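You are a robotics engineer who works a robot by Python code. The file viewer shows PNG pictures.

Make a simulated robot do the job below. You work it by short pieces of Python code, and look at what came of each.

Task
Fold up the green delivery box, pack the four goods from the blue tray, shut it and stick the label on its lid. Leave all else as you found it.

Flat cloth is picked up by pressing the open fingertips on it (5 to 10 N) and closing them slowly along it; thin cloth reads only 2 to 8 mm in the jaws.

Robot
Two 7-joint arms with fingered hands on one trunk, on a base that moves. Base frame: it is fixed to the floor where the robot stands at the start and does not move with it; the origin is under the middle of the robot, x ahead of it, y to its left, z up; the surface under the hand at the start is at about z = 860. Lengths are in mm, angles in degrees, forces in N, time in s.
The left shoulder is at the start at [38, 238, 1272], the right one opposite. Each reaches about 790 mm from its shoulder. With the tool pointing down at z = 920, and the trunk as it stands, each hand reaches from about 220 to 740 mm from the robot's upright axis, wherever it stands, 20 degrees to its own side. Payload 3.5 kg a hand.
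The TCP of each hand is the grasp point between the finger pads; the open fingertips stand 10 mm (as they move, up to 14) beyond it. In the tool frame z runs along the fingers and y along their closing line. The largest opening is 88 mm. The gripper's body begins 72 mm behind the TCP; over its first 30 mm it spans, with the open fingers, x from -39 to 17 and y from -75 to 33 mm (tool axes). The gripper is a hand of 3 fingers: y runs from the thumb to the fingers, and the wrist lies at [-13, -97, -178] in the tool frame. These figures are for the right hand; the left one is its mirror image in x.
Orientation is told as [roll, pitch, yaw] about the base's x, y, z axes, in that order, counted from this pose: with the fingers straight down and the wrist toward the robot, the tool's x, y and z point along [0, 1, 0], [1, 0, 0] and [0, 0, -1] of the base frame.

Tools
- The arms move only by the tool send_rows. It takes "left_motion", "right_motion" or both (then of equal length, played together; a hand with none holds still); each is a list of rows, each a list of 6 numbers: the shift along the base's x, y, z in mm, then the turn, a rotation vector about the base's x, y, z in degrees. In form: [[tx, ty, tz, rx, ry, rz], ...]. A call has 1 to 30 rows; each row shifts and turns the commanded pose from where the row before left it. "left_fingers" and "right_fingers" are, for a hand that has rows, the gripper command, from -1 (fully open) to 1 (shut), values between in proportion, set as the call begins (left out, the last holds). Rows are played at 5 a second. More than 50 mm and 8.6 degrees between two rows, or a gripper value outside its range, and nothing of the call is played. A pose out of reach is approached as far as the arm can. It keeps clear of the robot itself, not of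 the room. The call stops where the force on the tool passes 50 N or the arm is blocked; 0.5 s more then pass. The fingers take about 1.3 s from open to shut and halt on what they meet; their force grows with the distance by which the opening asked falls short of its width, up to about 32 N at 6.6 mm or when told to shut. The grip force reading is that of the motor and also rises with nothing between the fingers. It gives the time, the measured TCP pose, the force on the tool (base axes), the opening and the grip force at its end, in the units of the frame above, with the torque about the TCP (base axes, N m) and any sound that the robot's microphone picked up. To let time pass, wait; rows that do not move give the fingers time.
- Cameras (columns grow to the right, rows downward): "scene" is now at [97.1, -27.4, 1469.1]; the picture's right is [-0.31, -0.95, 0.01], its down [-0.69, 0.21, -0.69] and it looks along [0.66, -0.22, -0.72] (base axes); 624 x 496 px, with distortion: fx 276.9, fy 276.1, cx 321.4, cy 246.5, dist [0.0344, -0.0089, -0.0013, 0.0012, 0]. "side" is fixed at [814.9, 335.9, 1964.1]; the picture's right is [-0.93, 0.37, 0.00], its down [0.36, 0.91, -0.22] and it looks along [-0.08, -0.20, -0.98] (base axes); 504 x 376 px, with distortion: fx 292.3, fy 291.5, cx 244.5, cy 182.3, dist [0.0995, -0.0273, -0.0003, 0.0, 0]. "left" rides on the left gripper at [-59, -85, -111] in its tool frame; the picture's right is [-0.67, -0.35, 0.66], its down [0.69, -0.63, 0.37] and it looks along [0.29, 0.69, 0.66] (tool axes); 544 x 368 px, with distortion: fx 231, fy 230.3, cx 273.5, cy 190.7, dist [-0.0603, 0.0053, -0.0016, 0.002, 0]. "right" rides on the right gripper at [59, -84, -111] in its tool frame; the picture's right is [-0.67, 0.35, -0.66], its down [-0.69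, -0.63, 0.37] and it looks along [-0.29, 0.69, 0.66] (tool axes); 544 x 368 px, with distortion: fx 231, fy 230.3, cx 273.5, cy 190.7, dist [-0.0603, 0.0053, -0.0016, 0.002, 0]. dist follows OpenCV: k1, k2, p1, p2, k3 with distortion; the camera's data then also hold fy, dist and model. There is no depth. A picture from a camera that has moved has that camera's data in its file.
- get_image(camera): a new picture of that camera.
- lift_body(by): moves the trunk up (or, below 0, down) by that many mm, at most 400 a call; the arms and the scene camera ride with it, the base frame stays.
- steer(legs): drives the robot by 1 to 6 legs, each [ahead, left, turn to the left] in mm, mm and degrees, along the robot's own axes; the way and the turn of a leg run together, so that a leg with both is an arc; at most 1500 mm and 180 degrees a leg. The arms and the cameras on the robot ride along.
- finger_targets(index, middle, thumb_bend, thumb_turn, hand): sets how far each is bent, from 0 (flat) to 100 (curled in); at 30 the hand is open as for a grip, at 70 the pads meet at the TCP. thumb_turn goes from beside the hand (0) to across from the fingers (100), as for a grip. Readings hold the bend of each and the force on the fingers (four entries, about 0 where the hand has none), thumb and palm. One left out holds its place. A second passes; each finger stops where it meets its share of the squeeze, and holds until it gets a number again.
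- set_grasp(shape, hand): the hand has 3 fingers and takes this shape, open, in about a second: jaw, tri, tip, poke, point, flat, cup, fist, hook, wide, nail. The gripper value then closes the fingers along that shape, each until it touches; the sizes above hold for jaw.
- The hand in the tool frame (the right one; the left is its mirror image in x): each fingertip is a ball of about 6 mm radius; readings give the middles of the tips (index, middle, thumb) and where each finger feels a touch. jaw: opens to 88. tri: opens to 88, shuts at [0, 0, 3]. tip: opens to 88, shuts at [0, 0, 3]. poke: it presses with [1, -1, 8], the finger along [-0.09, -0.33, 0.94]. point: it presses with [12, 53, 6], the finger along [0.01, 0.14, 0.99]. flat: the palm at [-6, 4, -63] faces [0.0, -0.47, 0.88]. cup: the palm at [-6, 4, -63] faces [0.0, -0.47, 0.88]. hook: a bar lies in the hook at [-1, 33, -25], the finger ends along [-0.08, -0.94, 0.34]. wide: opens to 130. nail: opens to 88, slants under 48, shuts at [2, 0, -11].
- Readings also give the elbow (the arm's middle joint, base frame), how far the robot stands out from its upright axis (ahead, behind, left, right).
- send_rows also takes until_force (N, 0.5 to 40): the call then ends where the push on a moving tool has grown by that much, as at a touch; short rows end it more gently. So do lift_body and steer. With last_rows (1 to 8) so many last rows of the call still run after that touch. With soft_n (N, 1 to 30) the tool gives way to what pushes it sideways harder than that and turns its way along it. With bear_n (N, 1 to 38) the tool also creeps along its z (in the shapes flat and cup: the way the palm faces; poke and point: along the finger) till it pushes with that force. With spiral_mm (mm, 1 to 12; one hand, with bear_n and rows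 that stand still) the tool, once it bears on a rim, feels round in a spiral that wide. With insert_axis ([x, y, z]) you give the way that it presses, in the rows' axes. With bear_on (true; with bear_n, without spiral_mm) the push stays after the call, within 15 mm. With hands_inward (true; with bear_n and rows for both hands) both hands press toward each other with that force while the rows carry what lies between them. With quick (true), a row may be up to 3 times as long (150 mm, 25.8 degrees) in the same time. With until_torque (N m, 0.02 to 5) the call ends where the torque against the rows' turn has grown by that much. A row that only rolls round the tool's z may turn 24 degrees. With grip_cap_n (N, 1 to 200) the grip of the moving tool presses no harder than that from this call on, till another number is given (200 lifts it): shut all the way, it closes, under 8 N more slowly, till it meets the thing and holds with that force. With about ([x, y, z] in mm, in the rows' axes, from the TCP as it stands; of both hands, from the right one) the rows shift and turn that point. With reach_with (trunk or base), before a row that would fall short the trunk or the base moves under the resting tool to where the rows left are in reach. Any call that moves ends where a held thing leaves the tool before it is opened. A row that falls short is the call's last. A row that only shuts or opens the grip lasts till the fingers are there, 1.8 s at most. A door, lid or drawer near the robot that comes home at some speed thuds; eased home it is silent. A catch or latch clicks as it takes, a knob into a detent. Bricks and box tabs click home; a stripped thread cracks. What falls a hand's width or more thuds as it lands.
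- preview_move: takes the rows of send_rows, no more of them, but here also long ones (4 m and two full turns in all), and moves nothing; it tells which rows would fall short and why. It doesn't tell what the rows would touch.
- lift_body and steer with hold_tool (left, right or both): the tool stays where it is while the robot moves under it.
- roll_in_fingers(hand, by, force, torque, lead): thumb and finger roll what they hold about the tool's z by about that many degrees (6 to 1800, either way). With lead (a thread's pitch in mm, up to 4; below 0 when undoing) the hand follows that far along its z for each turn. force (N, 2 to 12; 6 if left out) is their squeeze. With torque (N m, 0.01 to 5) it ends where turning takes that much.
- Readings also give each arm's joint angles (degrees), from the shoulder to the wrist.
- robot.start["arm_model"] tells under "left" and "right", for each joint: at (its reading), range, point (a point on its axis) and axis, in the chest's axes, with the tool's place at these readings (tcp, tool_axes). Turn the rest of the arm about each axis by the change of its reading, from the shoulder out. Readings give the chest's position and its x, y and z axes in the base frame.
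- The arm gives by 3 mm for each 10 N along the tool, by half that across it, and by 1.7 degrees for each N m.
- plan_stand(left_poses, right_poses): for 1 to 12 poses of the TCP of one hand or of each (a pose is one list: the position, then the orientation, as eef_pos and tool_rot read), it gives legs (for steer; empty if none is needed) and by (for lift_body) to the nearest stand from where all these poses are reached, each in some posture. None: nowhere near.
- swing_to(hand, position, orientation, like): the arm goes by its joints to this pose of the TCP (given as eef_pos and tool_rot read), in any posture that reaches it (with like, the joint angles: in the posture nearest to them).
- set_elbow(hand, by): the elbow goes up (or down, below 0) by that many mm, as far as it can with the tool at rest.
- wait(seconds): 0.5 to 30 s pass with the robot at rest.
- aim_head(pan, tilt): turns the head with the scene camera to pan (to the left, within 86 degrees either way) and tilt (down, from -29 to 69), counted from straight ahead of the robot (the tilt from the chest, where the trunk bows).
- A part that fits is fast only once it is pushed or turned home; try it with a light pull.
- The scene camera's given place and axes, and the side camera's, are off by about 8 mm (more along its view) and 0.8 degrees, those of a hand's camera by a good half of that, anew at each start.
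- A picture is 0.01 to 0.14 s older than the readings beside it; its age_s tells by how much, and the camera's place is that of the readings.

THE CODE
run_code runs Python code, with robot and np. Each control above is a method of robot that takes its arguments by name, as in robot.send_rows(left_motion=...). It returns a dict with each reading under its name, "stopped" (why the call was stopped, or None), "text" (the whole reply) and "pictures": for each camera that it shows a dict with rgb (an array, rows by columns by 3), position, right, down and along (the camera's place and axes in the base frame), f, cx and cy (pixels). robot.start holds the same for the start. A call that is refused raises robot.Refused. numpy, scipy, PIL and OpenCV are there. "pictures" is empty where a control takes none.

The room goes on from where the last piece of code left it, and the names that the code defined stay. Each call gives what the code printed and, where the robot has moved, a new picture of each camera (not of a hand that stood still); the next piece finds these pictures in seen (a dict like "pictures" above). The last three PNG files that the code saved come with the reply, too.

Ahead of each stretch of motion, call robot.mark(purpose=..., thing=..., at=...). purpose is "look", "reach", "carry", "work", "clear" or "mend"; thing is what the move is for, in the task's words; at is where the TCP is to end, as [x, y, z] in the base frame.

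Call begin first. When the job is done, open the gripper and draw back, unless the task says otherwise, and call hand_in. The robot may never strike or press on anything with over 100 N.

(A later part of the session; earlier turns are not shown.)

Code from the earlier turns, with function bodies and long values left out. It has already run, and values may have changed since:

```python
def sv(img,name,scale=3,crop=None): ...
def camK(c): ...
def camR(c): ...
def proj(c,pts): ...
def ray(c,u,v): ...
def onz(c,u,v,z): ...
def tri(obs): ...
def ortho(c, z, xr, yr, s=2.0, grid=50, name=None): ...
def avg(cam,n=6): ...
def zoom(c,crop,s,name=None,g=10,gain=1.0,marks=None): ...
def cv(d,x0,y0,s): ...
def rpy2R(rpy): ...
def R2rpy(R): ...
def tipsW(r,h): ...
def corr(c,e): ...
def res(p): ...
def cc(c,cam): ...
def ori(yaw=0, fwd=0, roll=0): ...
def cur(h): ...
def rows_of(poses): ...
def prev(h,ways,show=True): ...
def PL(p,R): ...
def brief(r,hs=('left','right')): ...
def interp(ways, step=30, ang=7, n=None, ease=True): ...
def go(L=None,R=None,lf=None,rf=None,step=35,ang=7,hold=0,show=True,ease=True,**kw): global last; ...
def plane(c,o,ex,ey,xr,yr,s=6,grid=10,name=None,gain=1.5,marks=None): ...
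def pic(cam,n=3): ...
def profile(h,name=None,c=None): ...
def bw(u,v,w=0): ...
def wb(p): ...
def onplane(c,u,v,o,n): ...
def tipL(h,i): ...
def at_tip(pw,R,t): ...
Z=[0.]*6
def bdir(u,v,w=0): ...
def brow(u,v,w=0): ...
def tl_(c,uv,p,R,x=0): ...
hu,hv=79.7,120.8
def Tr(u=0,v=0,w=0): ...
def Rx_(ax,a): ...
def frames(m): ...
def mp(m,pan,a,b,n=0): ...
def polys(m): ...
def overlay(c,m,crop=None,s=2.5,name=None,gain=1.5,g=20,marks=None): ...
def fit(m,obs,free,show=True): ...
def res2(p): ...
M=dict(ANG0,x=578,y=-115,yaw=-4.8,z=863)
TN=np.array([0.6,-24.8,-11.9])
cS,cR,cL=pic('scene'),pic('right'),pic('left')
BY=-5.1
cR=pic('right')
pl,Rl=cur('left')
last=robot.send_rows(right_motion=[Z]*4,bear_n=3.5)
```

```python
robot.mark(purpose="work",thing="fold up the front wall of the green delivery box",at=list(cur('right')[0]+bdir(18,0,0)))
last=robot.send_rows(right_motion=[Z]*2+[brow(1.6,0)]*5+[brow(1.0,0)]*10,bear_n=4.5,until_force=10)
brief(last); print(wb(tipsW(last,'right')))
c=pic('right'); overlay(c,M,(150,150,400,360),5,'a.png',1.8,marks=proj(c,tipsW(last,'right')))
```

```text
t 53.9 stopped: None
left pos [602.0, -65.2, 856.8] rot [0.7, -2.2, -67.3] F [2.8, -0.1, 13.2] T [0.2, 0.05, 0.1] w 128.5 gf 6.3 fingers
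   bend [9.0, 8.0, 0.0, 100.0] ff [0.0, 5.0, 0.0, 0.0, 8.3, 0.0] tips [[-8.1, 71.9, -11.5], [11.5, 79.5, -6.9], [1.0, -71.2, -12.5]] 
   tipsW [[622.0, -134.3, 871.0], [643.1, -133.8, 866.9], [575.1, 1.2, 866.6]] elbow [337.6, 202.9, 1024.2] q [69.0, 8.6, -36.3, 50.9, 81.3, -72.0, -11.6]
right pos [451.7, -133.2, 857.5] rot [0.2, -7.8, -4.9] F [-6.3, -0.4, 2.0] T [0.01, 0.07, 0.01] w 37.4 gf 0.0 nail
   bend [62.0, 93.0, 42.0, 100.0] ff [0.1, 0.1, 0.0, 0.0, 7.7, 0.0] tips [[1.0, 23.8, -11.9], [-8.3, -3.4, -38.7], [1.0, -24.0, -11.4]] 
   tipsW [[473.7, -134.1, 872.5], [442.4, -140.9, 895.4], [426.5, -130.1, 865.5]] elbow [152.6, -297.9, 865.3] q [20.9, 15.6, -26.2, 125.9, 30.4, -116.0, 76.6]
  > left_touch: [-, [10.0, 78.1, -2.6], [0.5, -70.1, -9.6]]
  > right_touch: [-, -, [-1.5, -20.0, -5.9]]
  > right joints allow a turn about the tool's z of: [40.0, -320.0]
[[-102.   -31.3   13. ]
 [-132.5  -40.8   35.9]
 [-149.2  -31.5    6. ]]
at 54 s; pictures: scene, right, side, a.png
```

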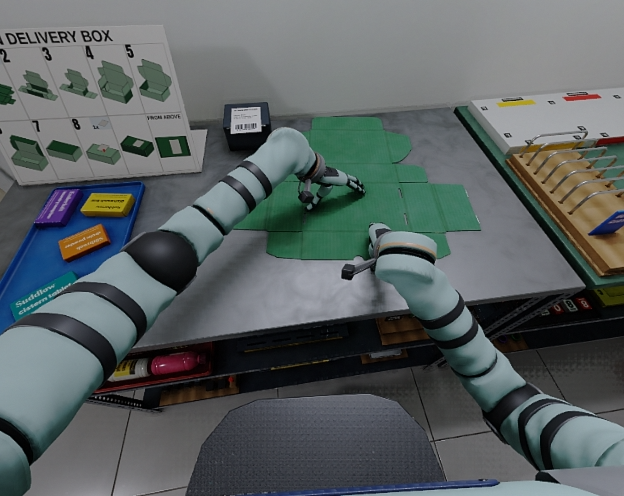

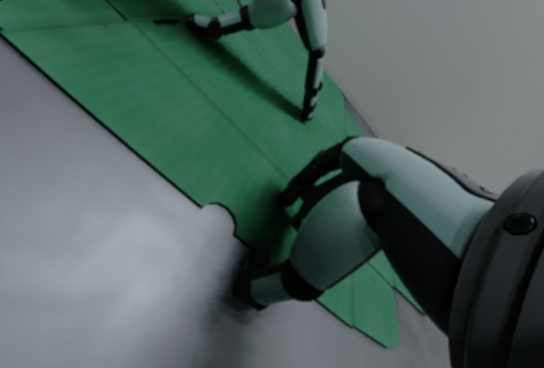

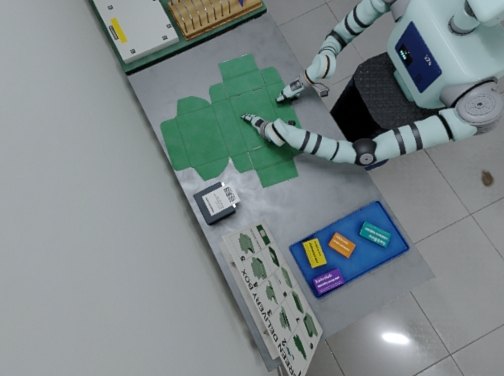

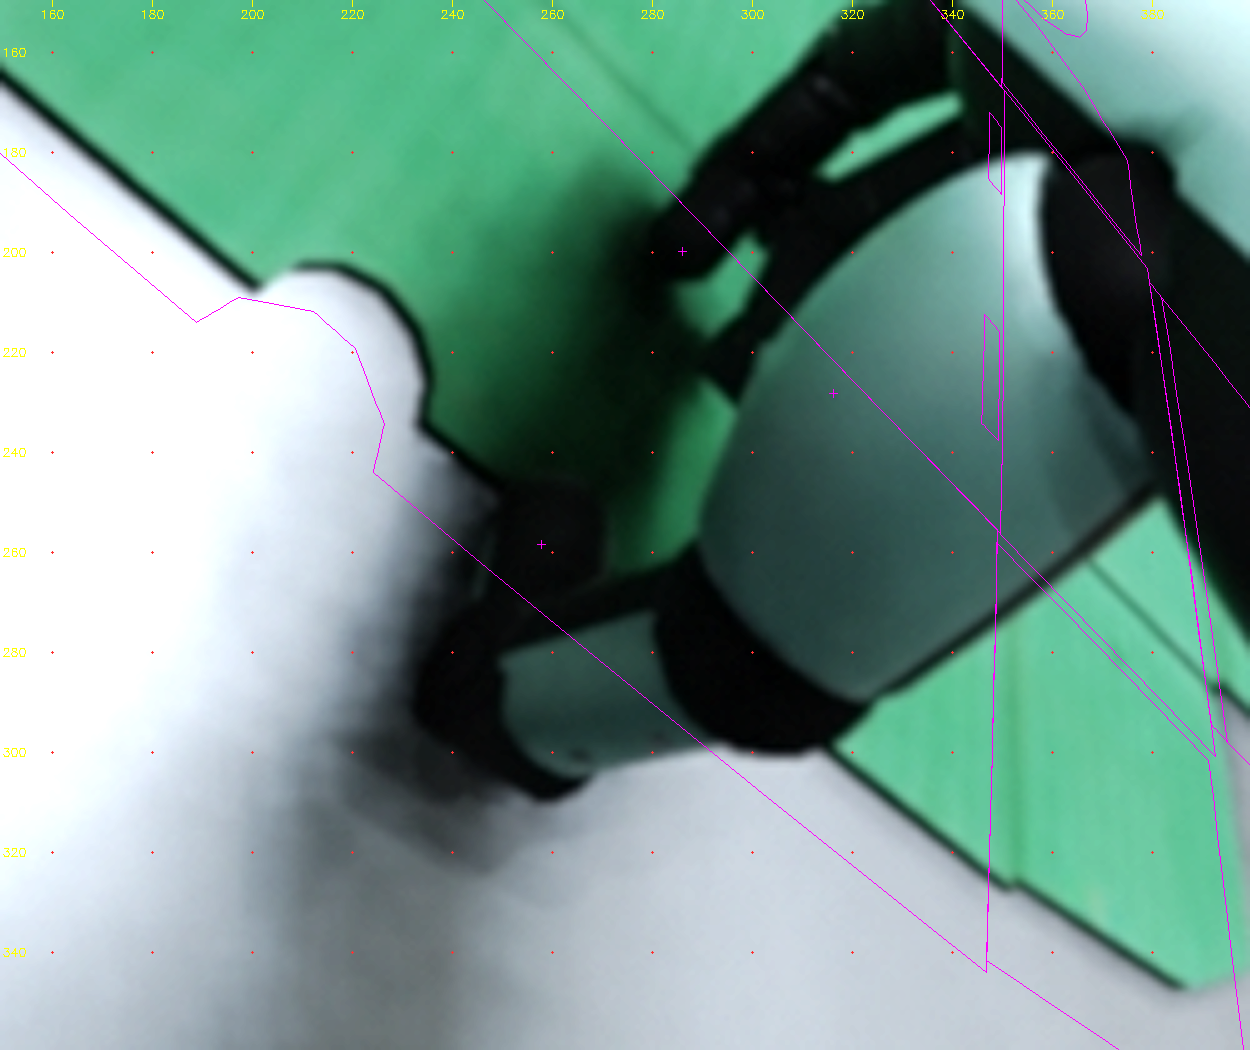

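```python
robot.mark(purpose="work",thing="fold up the front wall of the green delivery box",at=list(cur('right')[0]+[0,0,9]))
try:
    last=robot.send_rows(right_motion=[[0,0,1.3,0,0,0]]*7+[Z],bear_n=5.5,insert_axis=[1,-0.03,0])
except robot.Refused as e: print('refused',e)
brief(last); print(wb(tipsW(last,'right')))
c=pic('right'); zoom(c,(150,150,400,360),5,'a.png',20,1.8,marks=proj(c,tipsW(last,'right')))
```

```text
t 55.8 stopped: None
left pos [602.8, -66.3, 856.5] rot [0.7, -2.2, -67.3] F [0.9, 1.8, 14.4] T [0.22, 0.02, 0.1] w 128.6 gf 7.1 fingers
   bend [9.0, 8.0, 0.0, 100.0] ff [0.0, 5.2, 0.0, 0.0, 8.6, 0.0] tips [[-8.1, 71.9, -11.5], [11.5, 79.5, -6.9], [1.0, -71.2, -12.5]] 
   tipsW [[622.8, -135.4, 870.7], [643.9, -134.9, 866.6], [575.9, 0.1, 866.3]] elbow [336.8, 201.5, 1023.4] q [68.9, 8.7, -36.4, 51.4, 81.3, -72.1, -11.3]
right pos [455.4, -133.5, 866.9] rot [0.1, -7.9, -5.1] F [0.4, -0.1, 0.5] T [0.01, -0.01, 0.01] w 37.4 gf 0.1 nail
   bend [62.0, 93.0, 42.0, 100.0] ff [0.0, 0.1, 0.0, 0.1, 0.1, 0.0] tips [[1.0, 23.8, -11.9], [-8.3, -3.4, -38.7], [1.0, -24.0, -11.4]] 
   tipsW [[477.3, -134.5, 882.0], [446.0, -141.1, 904.8], [430.2, -130.3, 874.9]] elbow [155.7, -296.1, 868.6] q [21.6, 14.6, -25.0, 126.4, 31.5, -117.9, 76.3]
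  > left_touch: [-, [9.8, 79.6, -3.4], [1.0, -70.1, -9.8]]
  > right joints allow a turn about the tool's z of: [40.0, -320.0]
[[ -98.3  -31.3   22.5]
 [-128.9  -40.7   45.3]
 [-145.5  -31.3   15.4]]
at 56 s; pictures: scene, right, side, a.png
```

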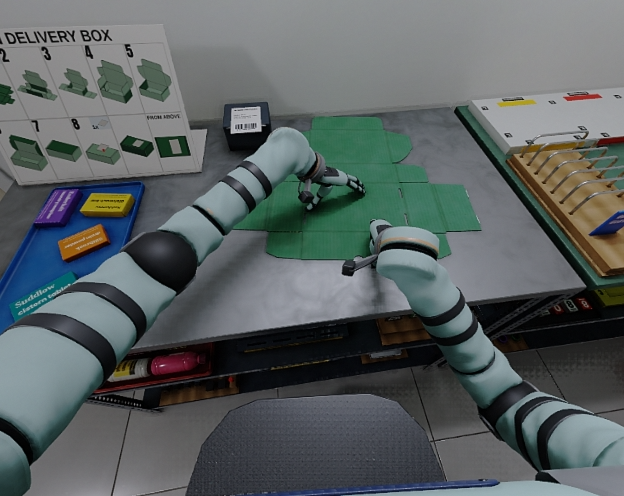

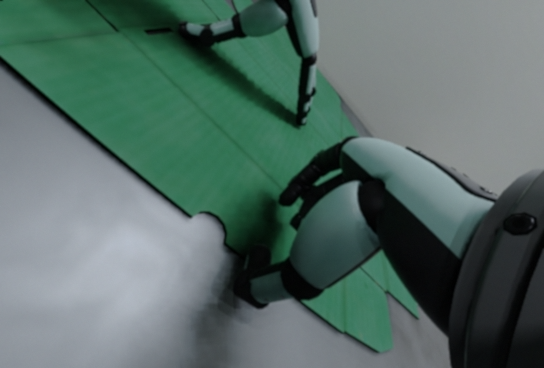

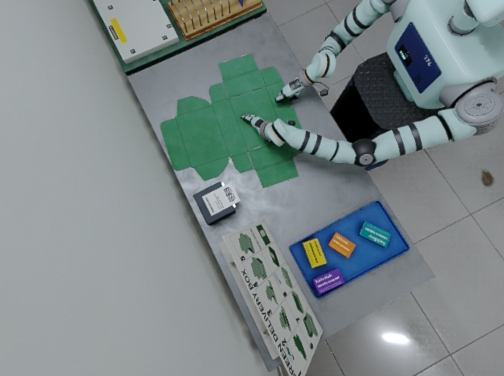

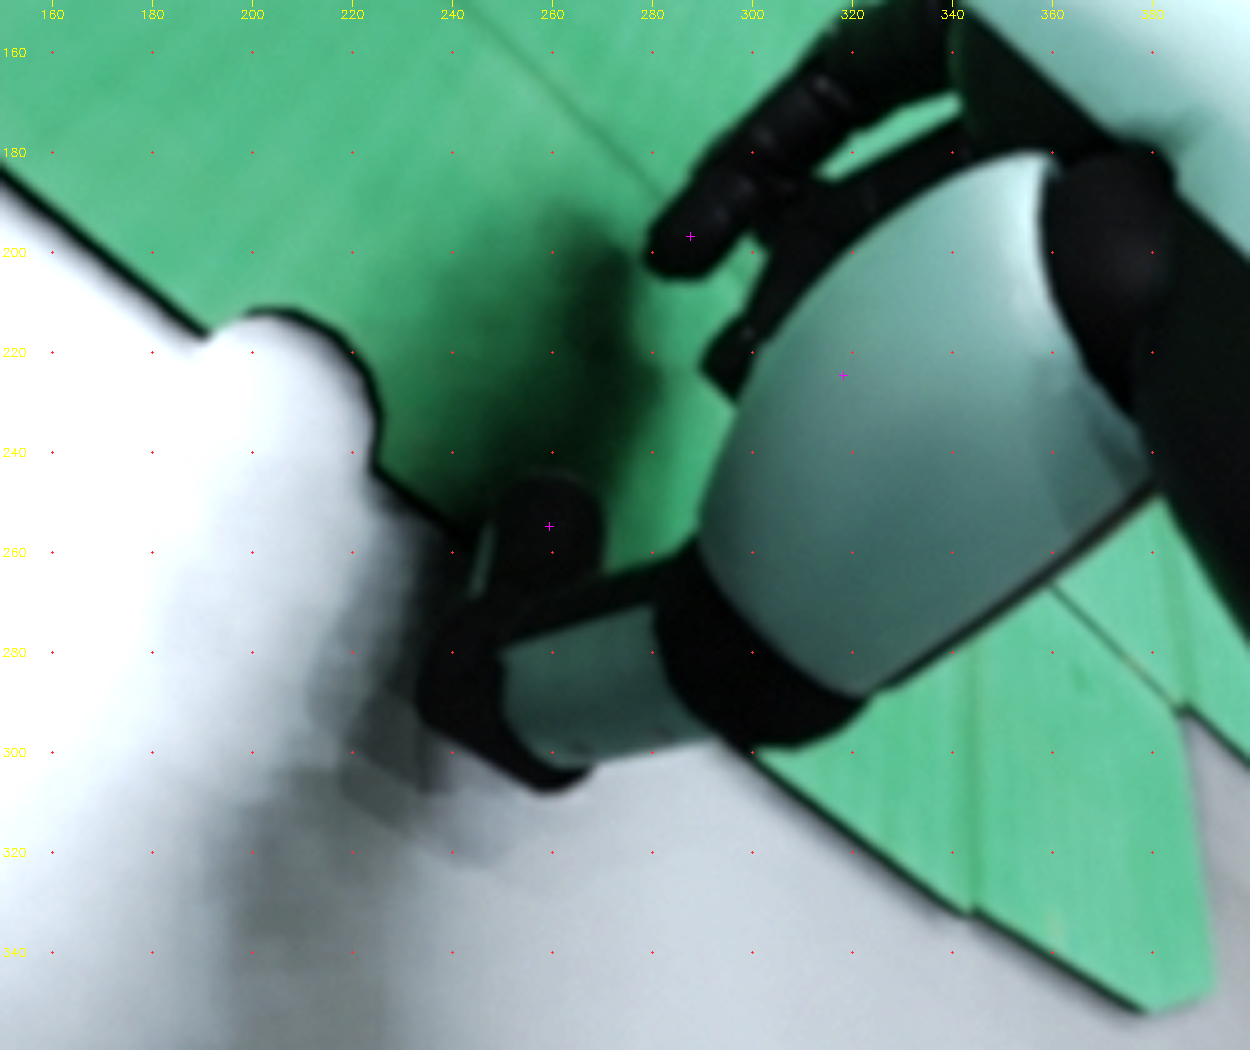

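```python
cR,cS,cL=pic('right',5),pic('scene',4),pic('left',4)
M.update(x=589,y=-110,yaw=-1.2)
overlay(cR,M,(0,0,420,368),3.6,'a.png',1.8); overlay(cS,M,(220,100,500,280),5.5,'b.png'); overlay(cL,M,(200,0,544,368),3.6,'c.png',1.8)
```

```text
at 56 s; pictures: a.png, b.png, c.png
```

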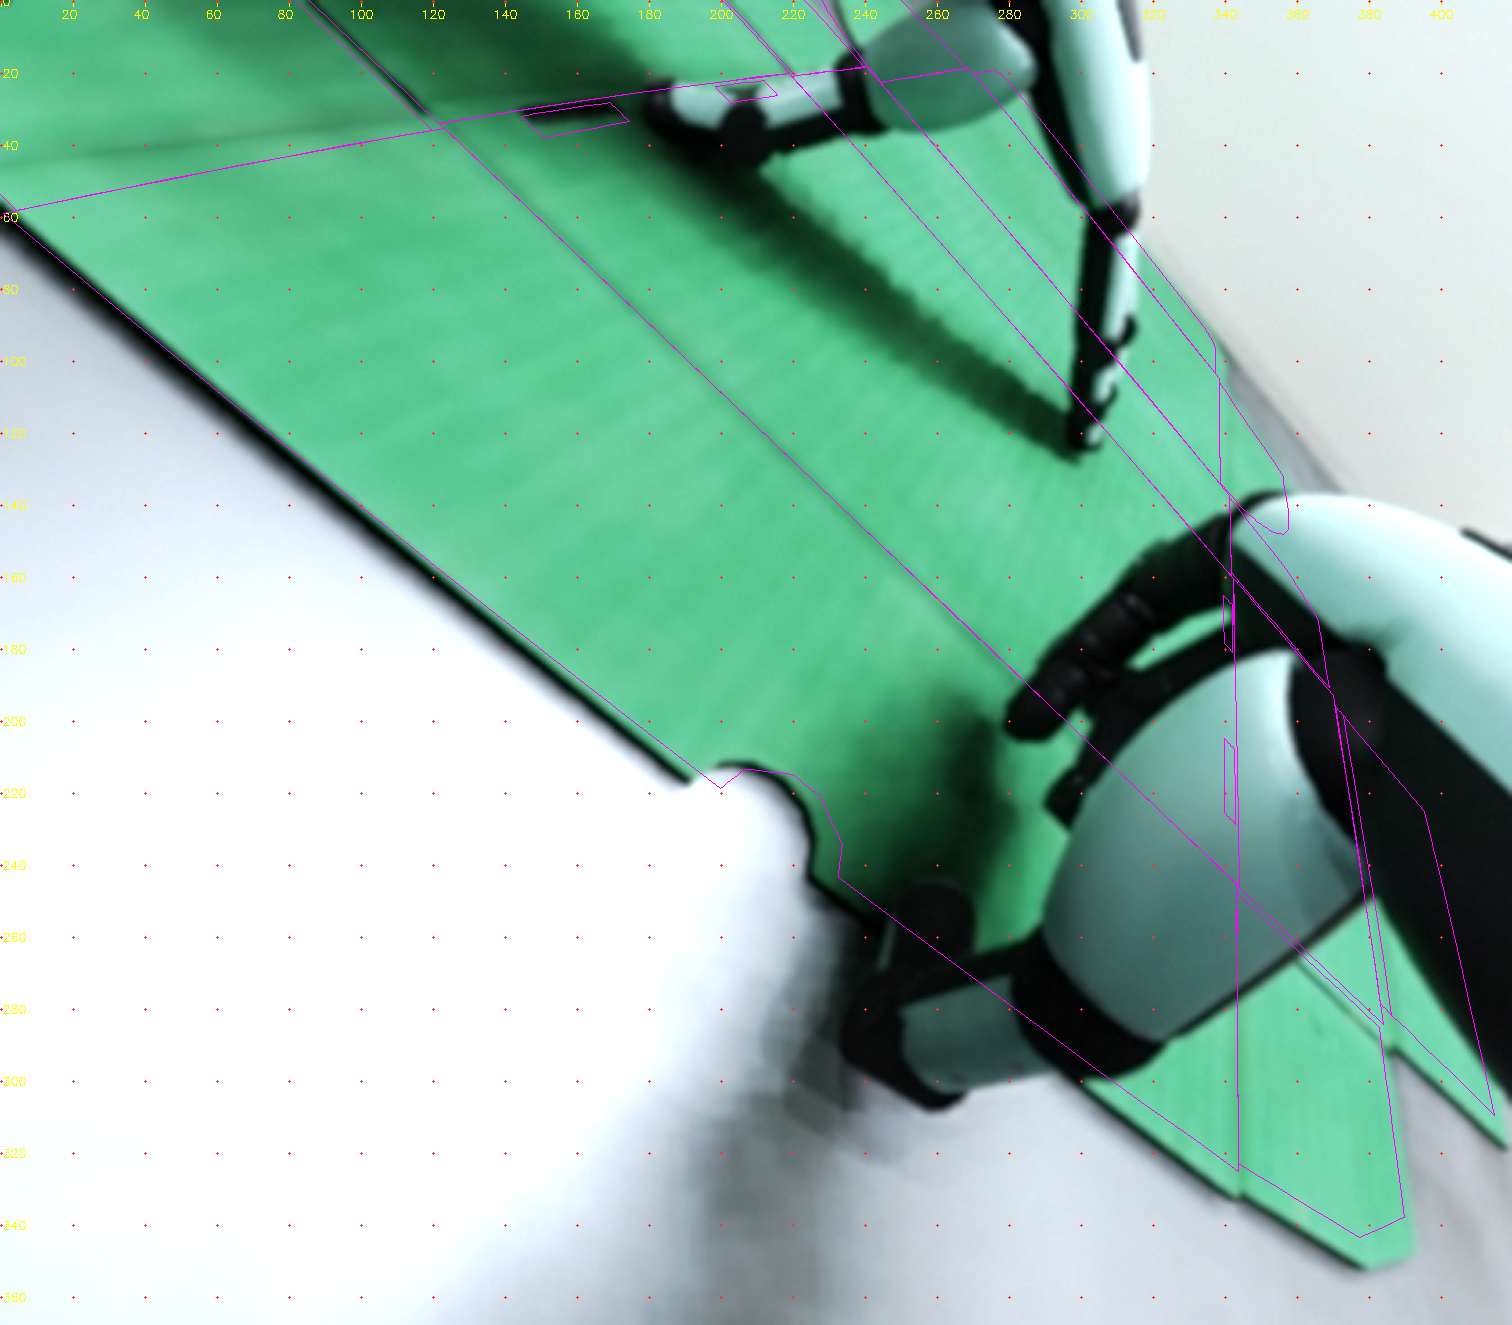

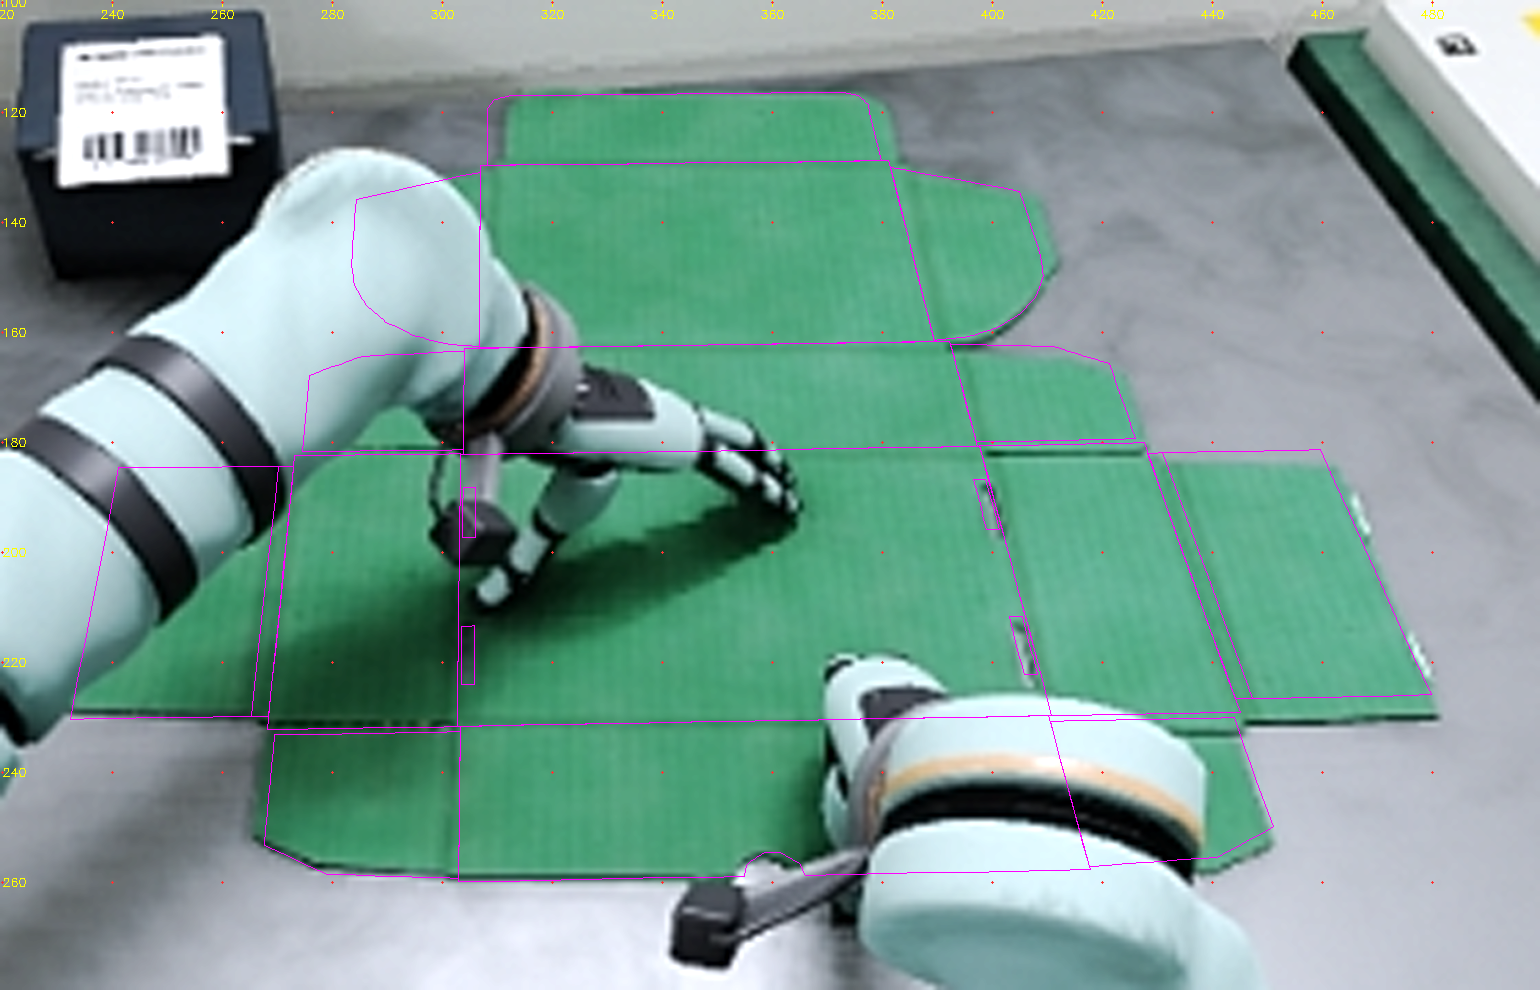

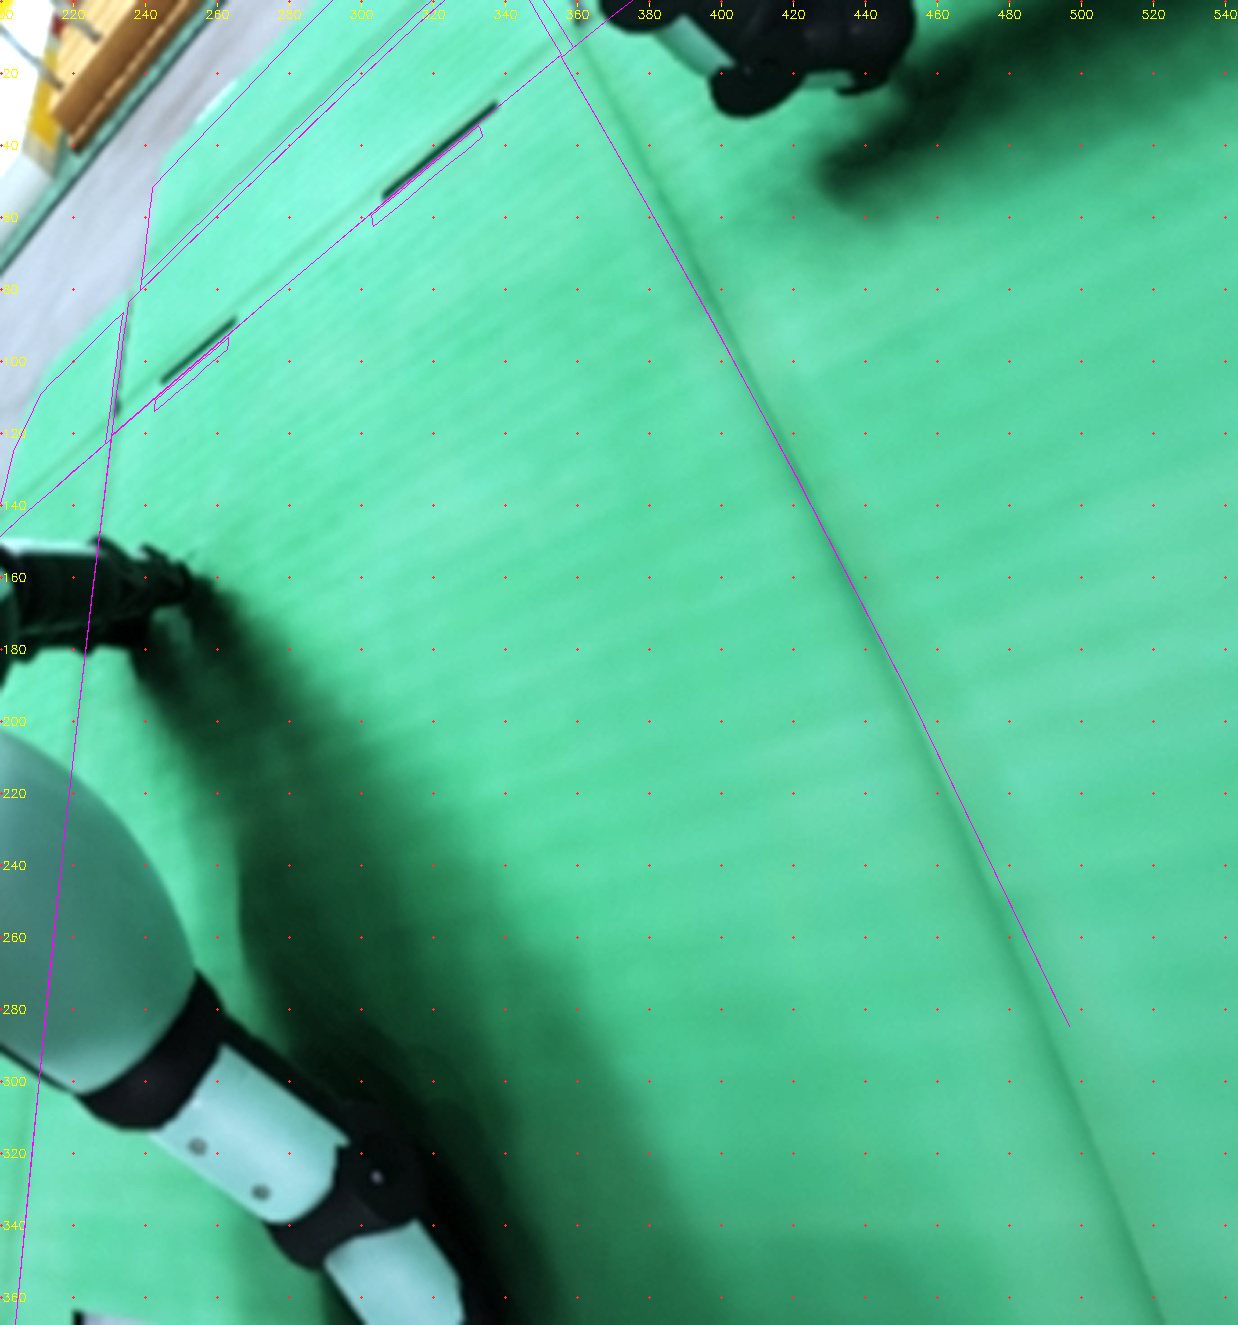

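```python
obs=[(cR,('base',-hu,hv),(121,33)),(cR,('F',-74.5,11.6),(191.5,215)),(cR,('F',-74.5,-11.6),(224.8,242)),(cR,('F',-74.5,-119.6),(343,331.5)),
(cR,('eFR',-70,-49.5),(380,351.5)),(cR,('eFR',-56.5,-74.5),(393,348)),(cR,('oR',-80,-76.5),(385,291)),(cR,('iR',-73,-72.7),(418,317.5)),(cR,('base',-42,117),(158,31.5)),
(cS,('iR',-73,-72.7),(481,229.7)),(cS,('iR',73,-72.7),(462,183.6)),(cS,('base',42,-117),(400.3,193)),(cS,('base',-42,-117),(406,218.5)),(cS,('eFL',-56.5,74.5),(265.7,251.5)),(cS,('wR',122.5,-66),(407.5,135)),(cS,('lid',0,-112),(391.5,162)),
(cL,('base',42,-119),(255,97)),(cL,('base',-42,-119),(322,41))]
M=fit(M,obs,['x','y','yaw','F'])
overlay(cR,M,(0,0,420,368),3.6,'a.png',1.8)
```

```text
{'x': 585.9, 'y': -110.5, 'yaw': -3.0, 'F': 2.0} res [-1.  -1.6  2.   0.3  2.4  0.2  0.1  0.1 -1.6  0.6 -1.9 -1.5 -1.   0.  -1.8  0.4  1.8  0.1 -0.3  0.2  0.1  0.8 -0.1  0.  -0.1  0.5  0.1  0.1  1.1  0.9  0.3
  1.2  1.8  0.8  1.6  1.7]
at 56 s; pictures: a.png
```

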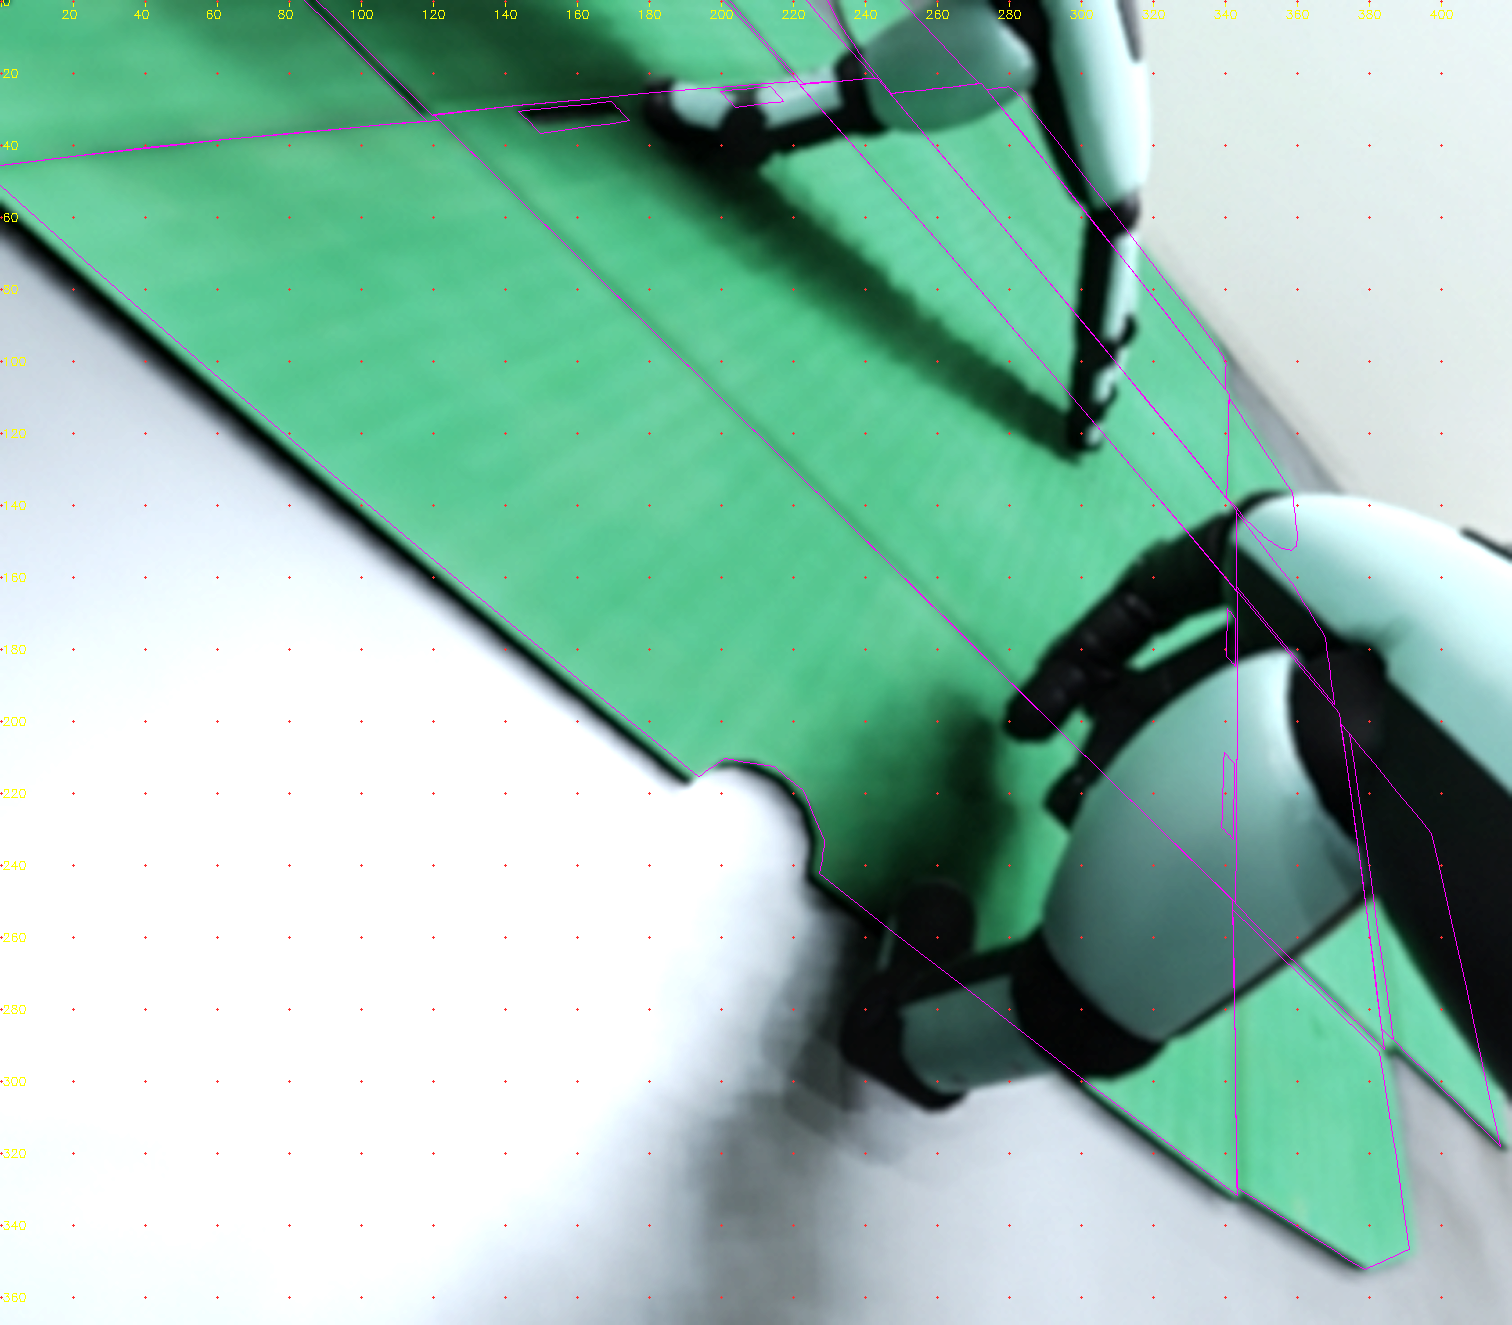

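```python
BC=np.array([M['x'],M['y'],859.5]); BY=M['yaw']
TS=np.array([0,-50.0,0.7])
robot.mark(purpose="reach",thing="front wall of the green delivery box",at=list(bw(-112,-35,12)))
go(R=[at_tip(bw(-168,-35,13),ori(BY,8),(TS+TN)/2),at_tip(bw(-168,-35,9.5),ori(BY,8),TS)],rf=-1,step=3.5,hold=1,show=False)
last=robot.send_rows(right_motion=[[0,0,-1,0,0,0]]*8,until_force=1.8)
brief(last,('right',)); print(wb(tipsW(last,'right')))
last=robot.send_rows(right_motion=[brow(1,0,0.5)]+[brow(1.2,0,0)]*12,until_force=3)
brief(last,('right',)); print(wb(tipsW(last,'right')))
c=pic('right'); zoom(c,(150,200,330,360),7,'a.png',20,1.8,marks=proj(c,tipsW(last,'right')))
```

```text
t 59.7 stopped: stopped in row 5 (right hand): the force on the tool changed by as much as was asked; the commanded pose now lies on the row's line, as far along as the tool got
right pos [465.9, -138.7, 874.1] rot [0.0, -7.8, -3.1] F [0.6, 0.9, 1.2] T [-0.03, 0.03, 0.02] w 77.3 gf 0.1 nail
   bend [31.0, 93.0, 35.0, 97.0] ff [0.0, 0.0, 0.1, 0.0, 1.0, 0.1] tips [[0.0, 49.2, 2.4], [-8.3, -3.4, -38.7], [0.6, -49.9, 0.8]] 
   tipsW [[514.9, -141.4, 878.4], [456.8, -146.5, 912.0], [416.7, -135.4, 866.5]] elbow [165.7, -300.3, 873.5] q [23.4, 15.4, -22.6, 125.4, 34.6, -117.1, 73.6]
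  > left_touch: [-, [10.1, 79.0, -3.0], [0.8, -70.8, -9.2]]
  > right_touch: [-, -, [0.0, -50.4, 7.1]]
  > right joints allow a turn about the tool's z of: [40.0, -310.0]
  > stopped in row 5 (right hand): the force on the tool changed by as much as was asked; the commanded pose now lies on the row's line, as far along as the tool got
[[ -69.3  -34.5   18.9]
 [-127.   -42.6   52.5]
 [-167.7  -33.6    7. ]]
t 62.9 stopped: stopped in row 12 (right hand): the force on the tool changed by as much as was asked; the commanded pose now lies on the row's line, as far along as the tool got
right pos [475.8, -140.3, 875.2] rot [0.1, -7.7, -3.1] F [-2.9, -0.3, 2.2] T [-0.02, 0.12, 0.01] w 74.9 gf 0.1 nail
   bend [31.0, 93.0, 38.0, 97.0] ff [0.1, 0.0, 0.0, 0.0, 3.4, 0.0] tips [[0.0, 49.2, 2.4], [-8.3, -3.4, -38.7], [-0.1, -48.5, 1.0]] 
   tipsW [[524.8, -142.9, 879.4], [466.8, -148.2, 913.1], [427.9, -137.8, 867.7]] elbow [173.0, -300.3, 876.5] q [24.8, 15.5, -21.9, 123.4, 35.0, -116.0, 72.8]
  > left_touch: [-, [9.5, 79.5, -3.0], [0.6, -70.9, -8.9]]
  > right_touch: [-, -, [0.2, -47.4, 5.1]]
  > right joints allow a turn about the tool's z of: [40.0, -310.0]
  > stopped in row 12 (right hand): the force on the tool changed by as much as was asked; the commanded pose now lies on the row's line, as far along as the tool got
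[[ -59.4  -35.5   19.9]
 [-117.   -43.8   53.6]
 [-156.4  -35.4    8.2]]
at 64 s; pictures: scene, right, side, a.png
```

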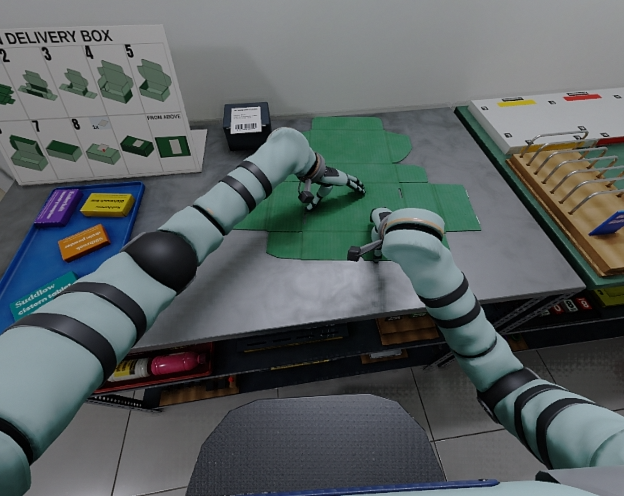

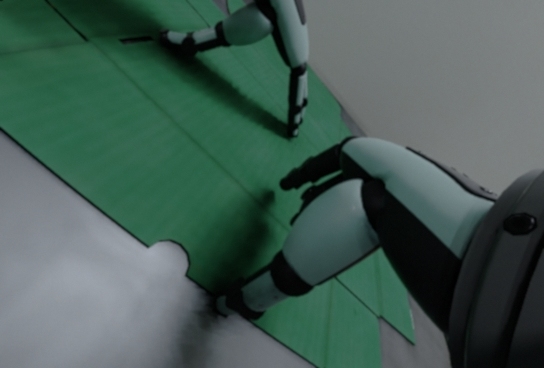

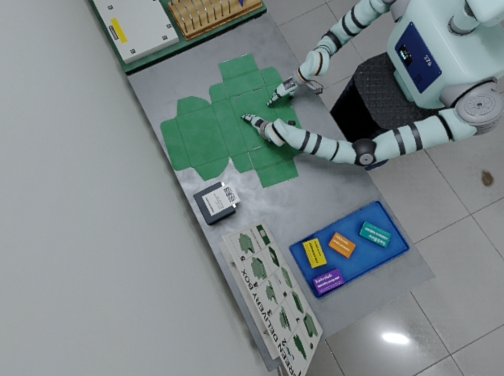

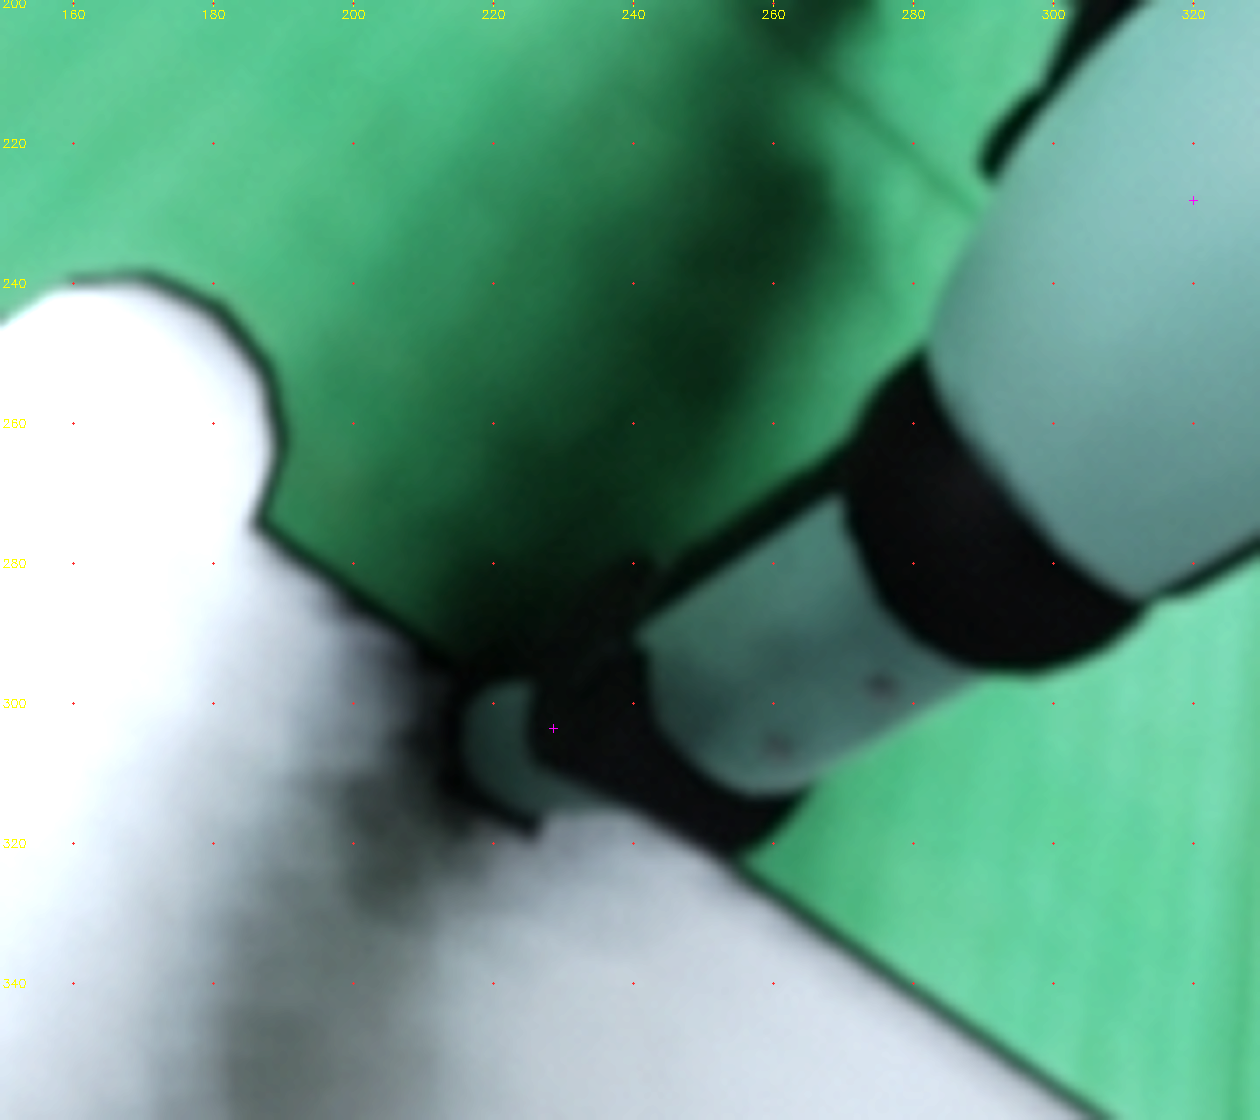

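```python
robot.mark(purpose="clear",thing="front wall of the green delivery box",at=[420,-135,890])
go(R=[at_tip([418,-137,882],ori(BY,8),TS),at_tip([394,-132,896],ori(BY,8),TN)],rf=0.15,step=10,show=False)
pl,Rl=cur('left'); pl0=pl.copy()
robot.mark(purpose="work",thing="slide the green delivery box to the table's edge",at=list(pl+[-140,80,0]))
go(L=[(pl+[-40,12,0],Rl)],step=9,bear_n=10,bear_on=True,show=False,ease=False)
brief(last)
M.update(F=0); m2=dict(M,x=M['x']-40,y=M['y']+12)
cS=pic('scene',1); overlay(cS,m2,(180,110,500,330),4.5,'a.png')
```

```text
t 68.6 stopped: None
left pos [561.5, -55.1, 855.1] rot [0.7, -2.1, -67.4] F [3.8, -1.5, 10.2] T [0.35, 0.08, -0.03] w 128.4 gf 5.5 fingers
   bend [9.0, 9.0, 0.0, 100.0] ff [0.1, 2.4, 0.1, 0.0, 8.0, 0.1] tips [[-8.1, 71.9, -11.5], [9.0, 78.6, -8.2], [2.4, -70.5, -13.0]] 
   tipsW [[581.3, -124.2, 869.1], [599.8, -123.9, 866.3], [536.3, 11.2, 865.5]] elbow [323.5, 242.9, 994.9] q [61.6, 14.1, -38.7, 69.8, 79.0, -76.6, 0.0]
right pos [420.7, -135.3, 885.1] rot [0.3, -8.1, -3.2] F [-0.7, -0.4, 0.6] T [-0.01, -0.03, 0.0] w 37.7 gf 0.1 nail
   bend [62.0, 93.0, 40.0, 100.0] ff [0.0, 0.1, 0.1, 0.1, 0.1, 0.0] tips [[0.6, 23.2, -10.1], [-8.3, -3.4, -38.7], [1.0, -26.1, -12.0]] 
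   tipsW [[442.2, -136.0, 898.4], [411.4, -143.3, 922.9], [393.3, -132.8, 893.3]] elbow [135.1, -281.4, 862.5] q [17.9, 11.3, -24.1, 134.9, 33.4, -125.3, 74.6]
  > left_touch: [-, [8.5, 77.7, -3.5], [2.8, -72.0, -9.5]]
  > left joints allow a turn about the tool's z of: [40.0, -100.0]
at 69 s; pictures: scene, right, left, side, a.png
```

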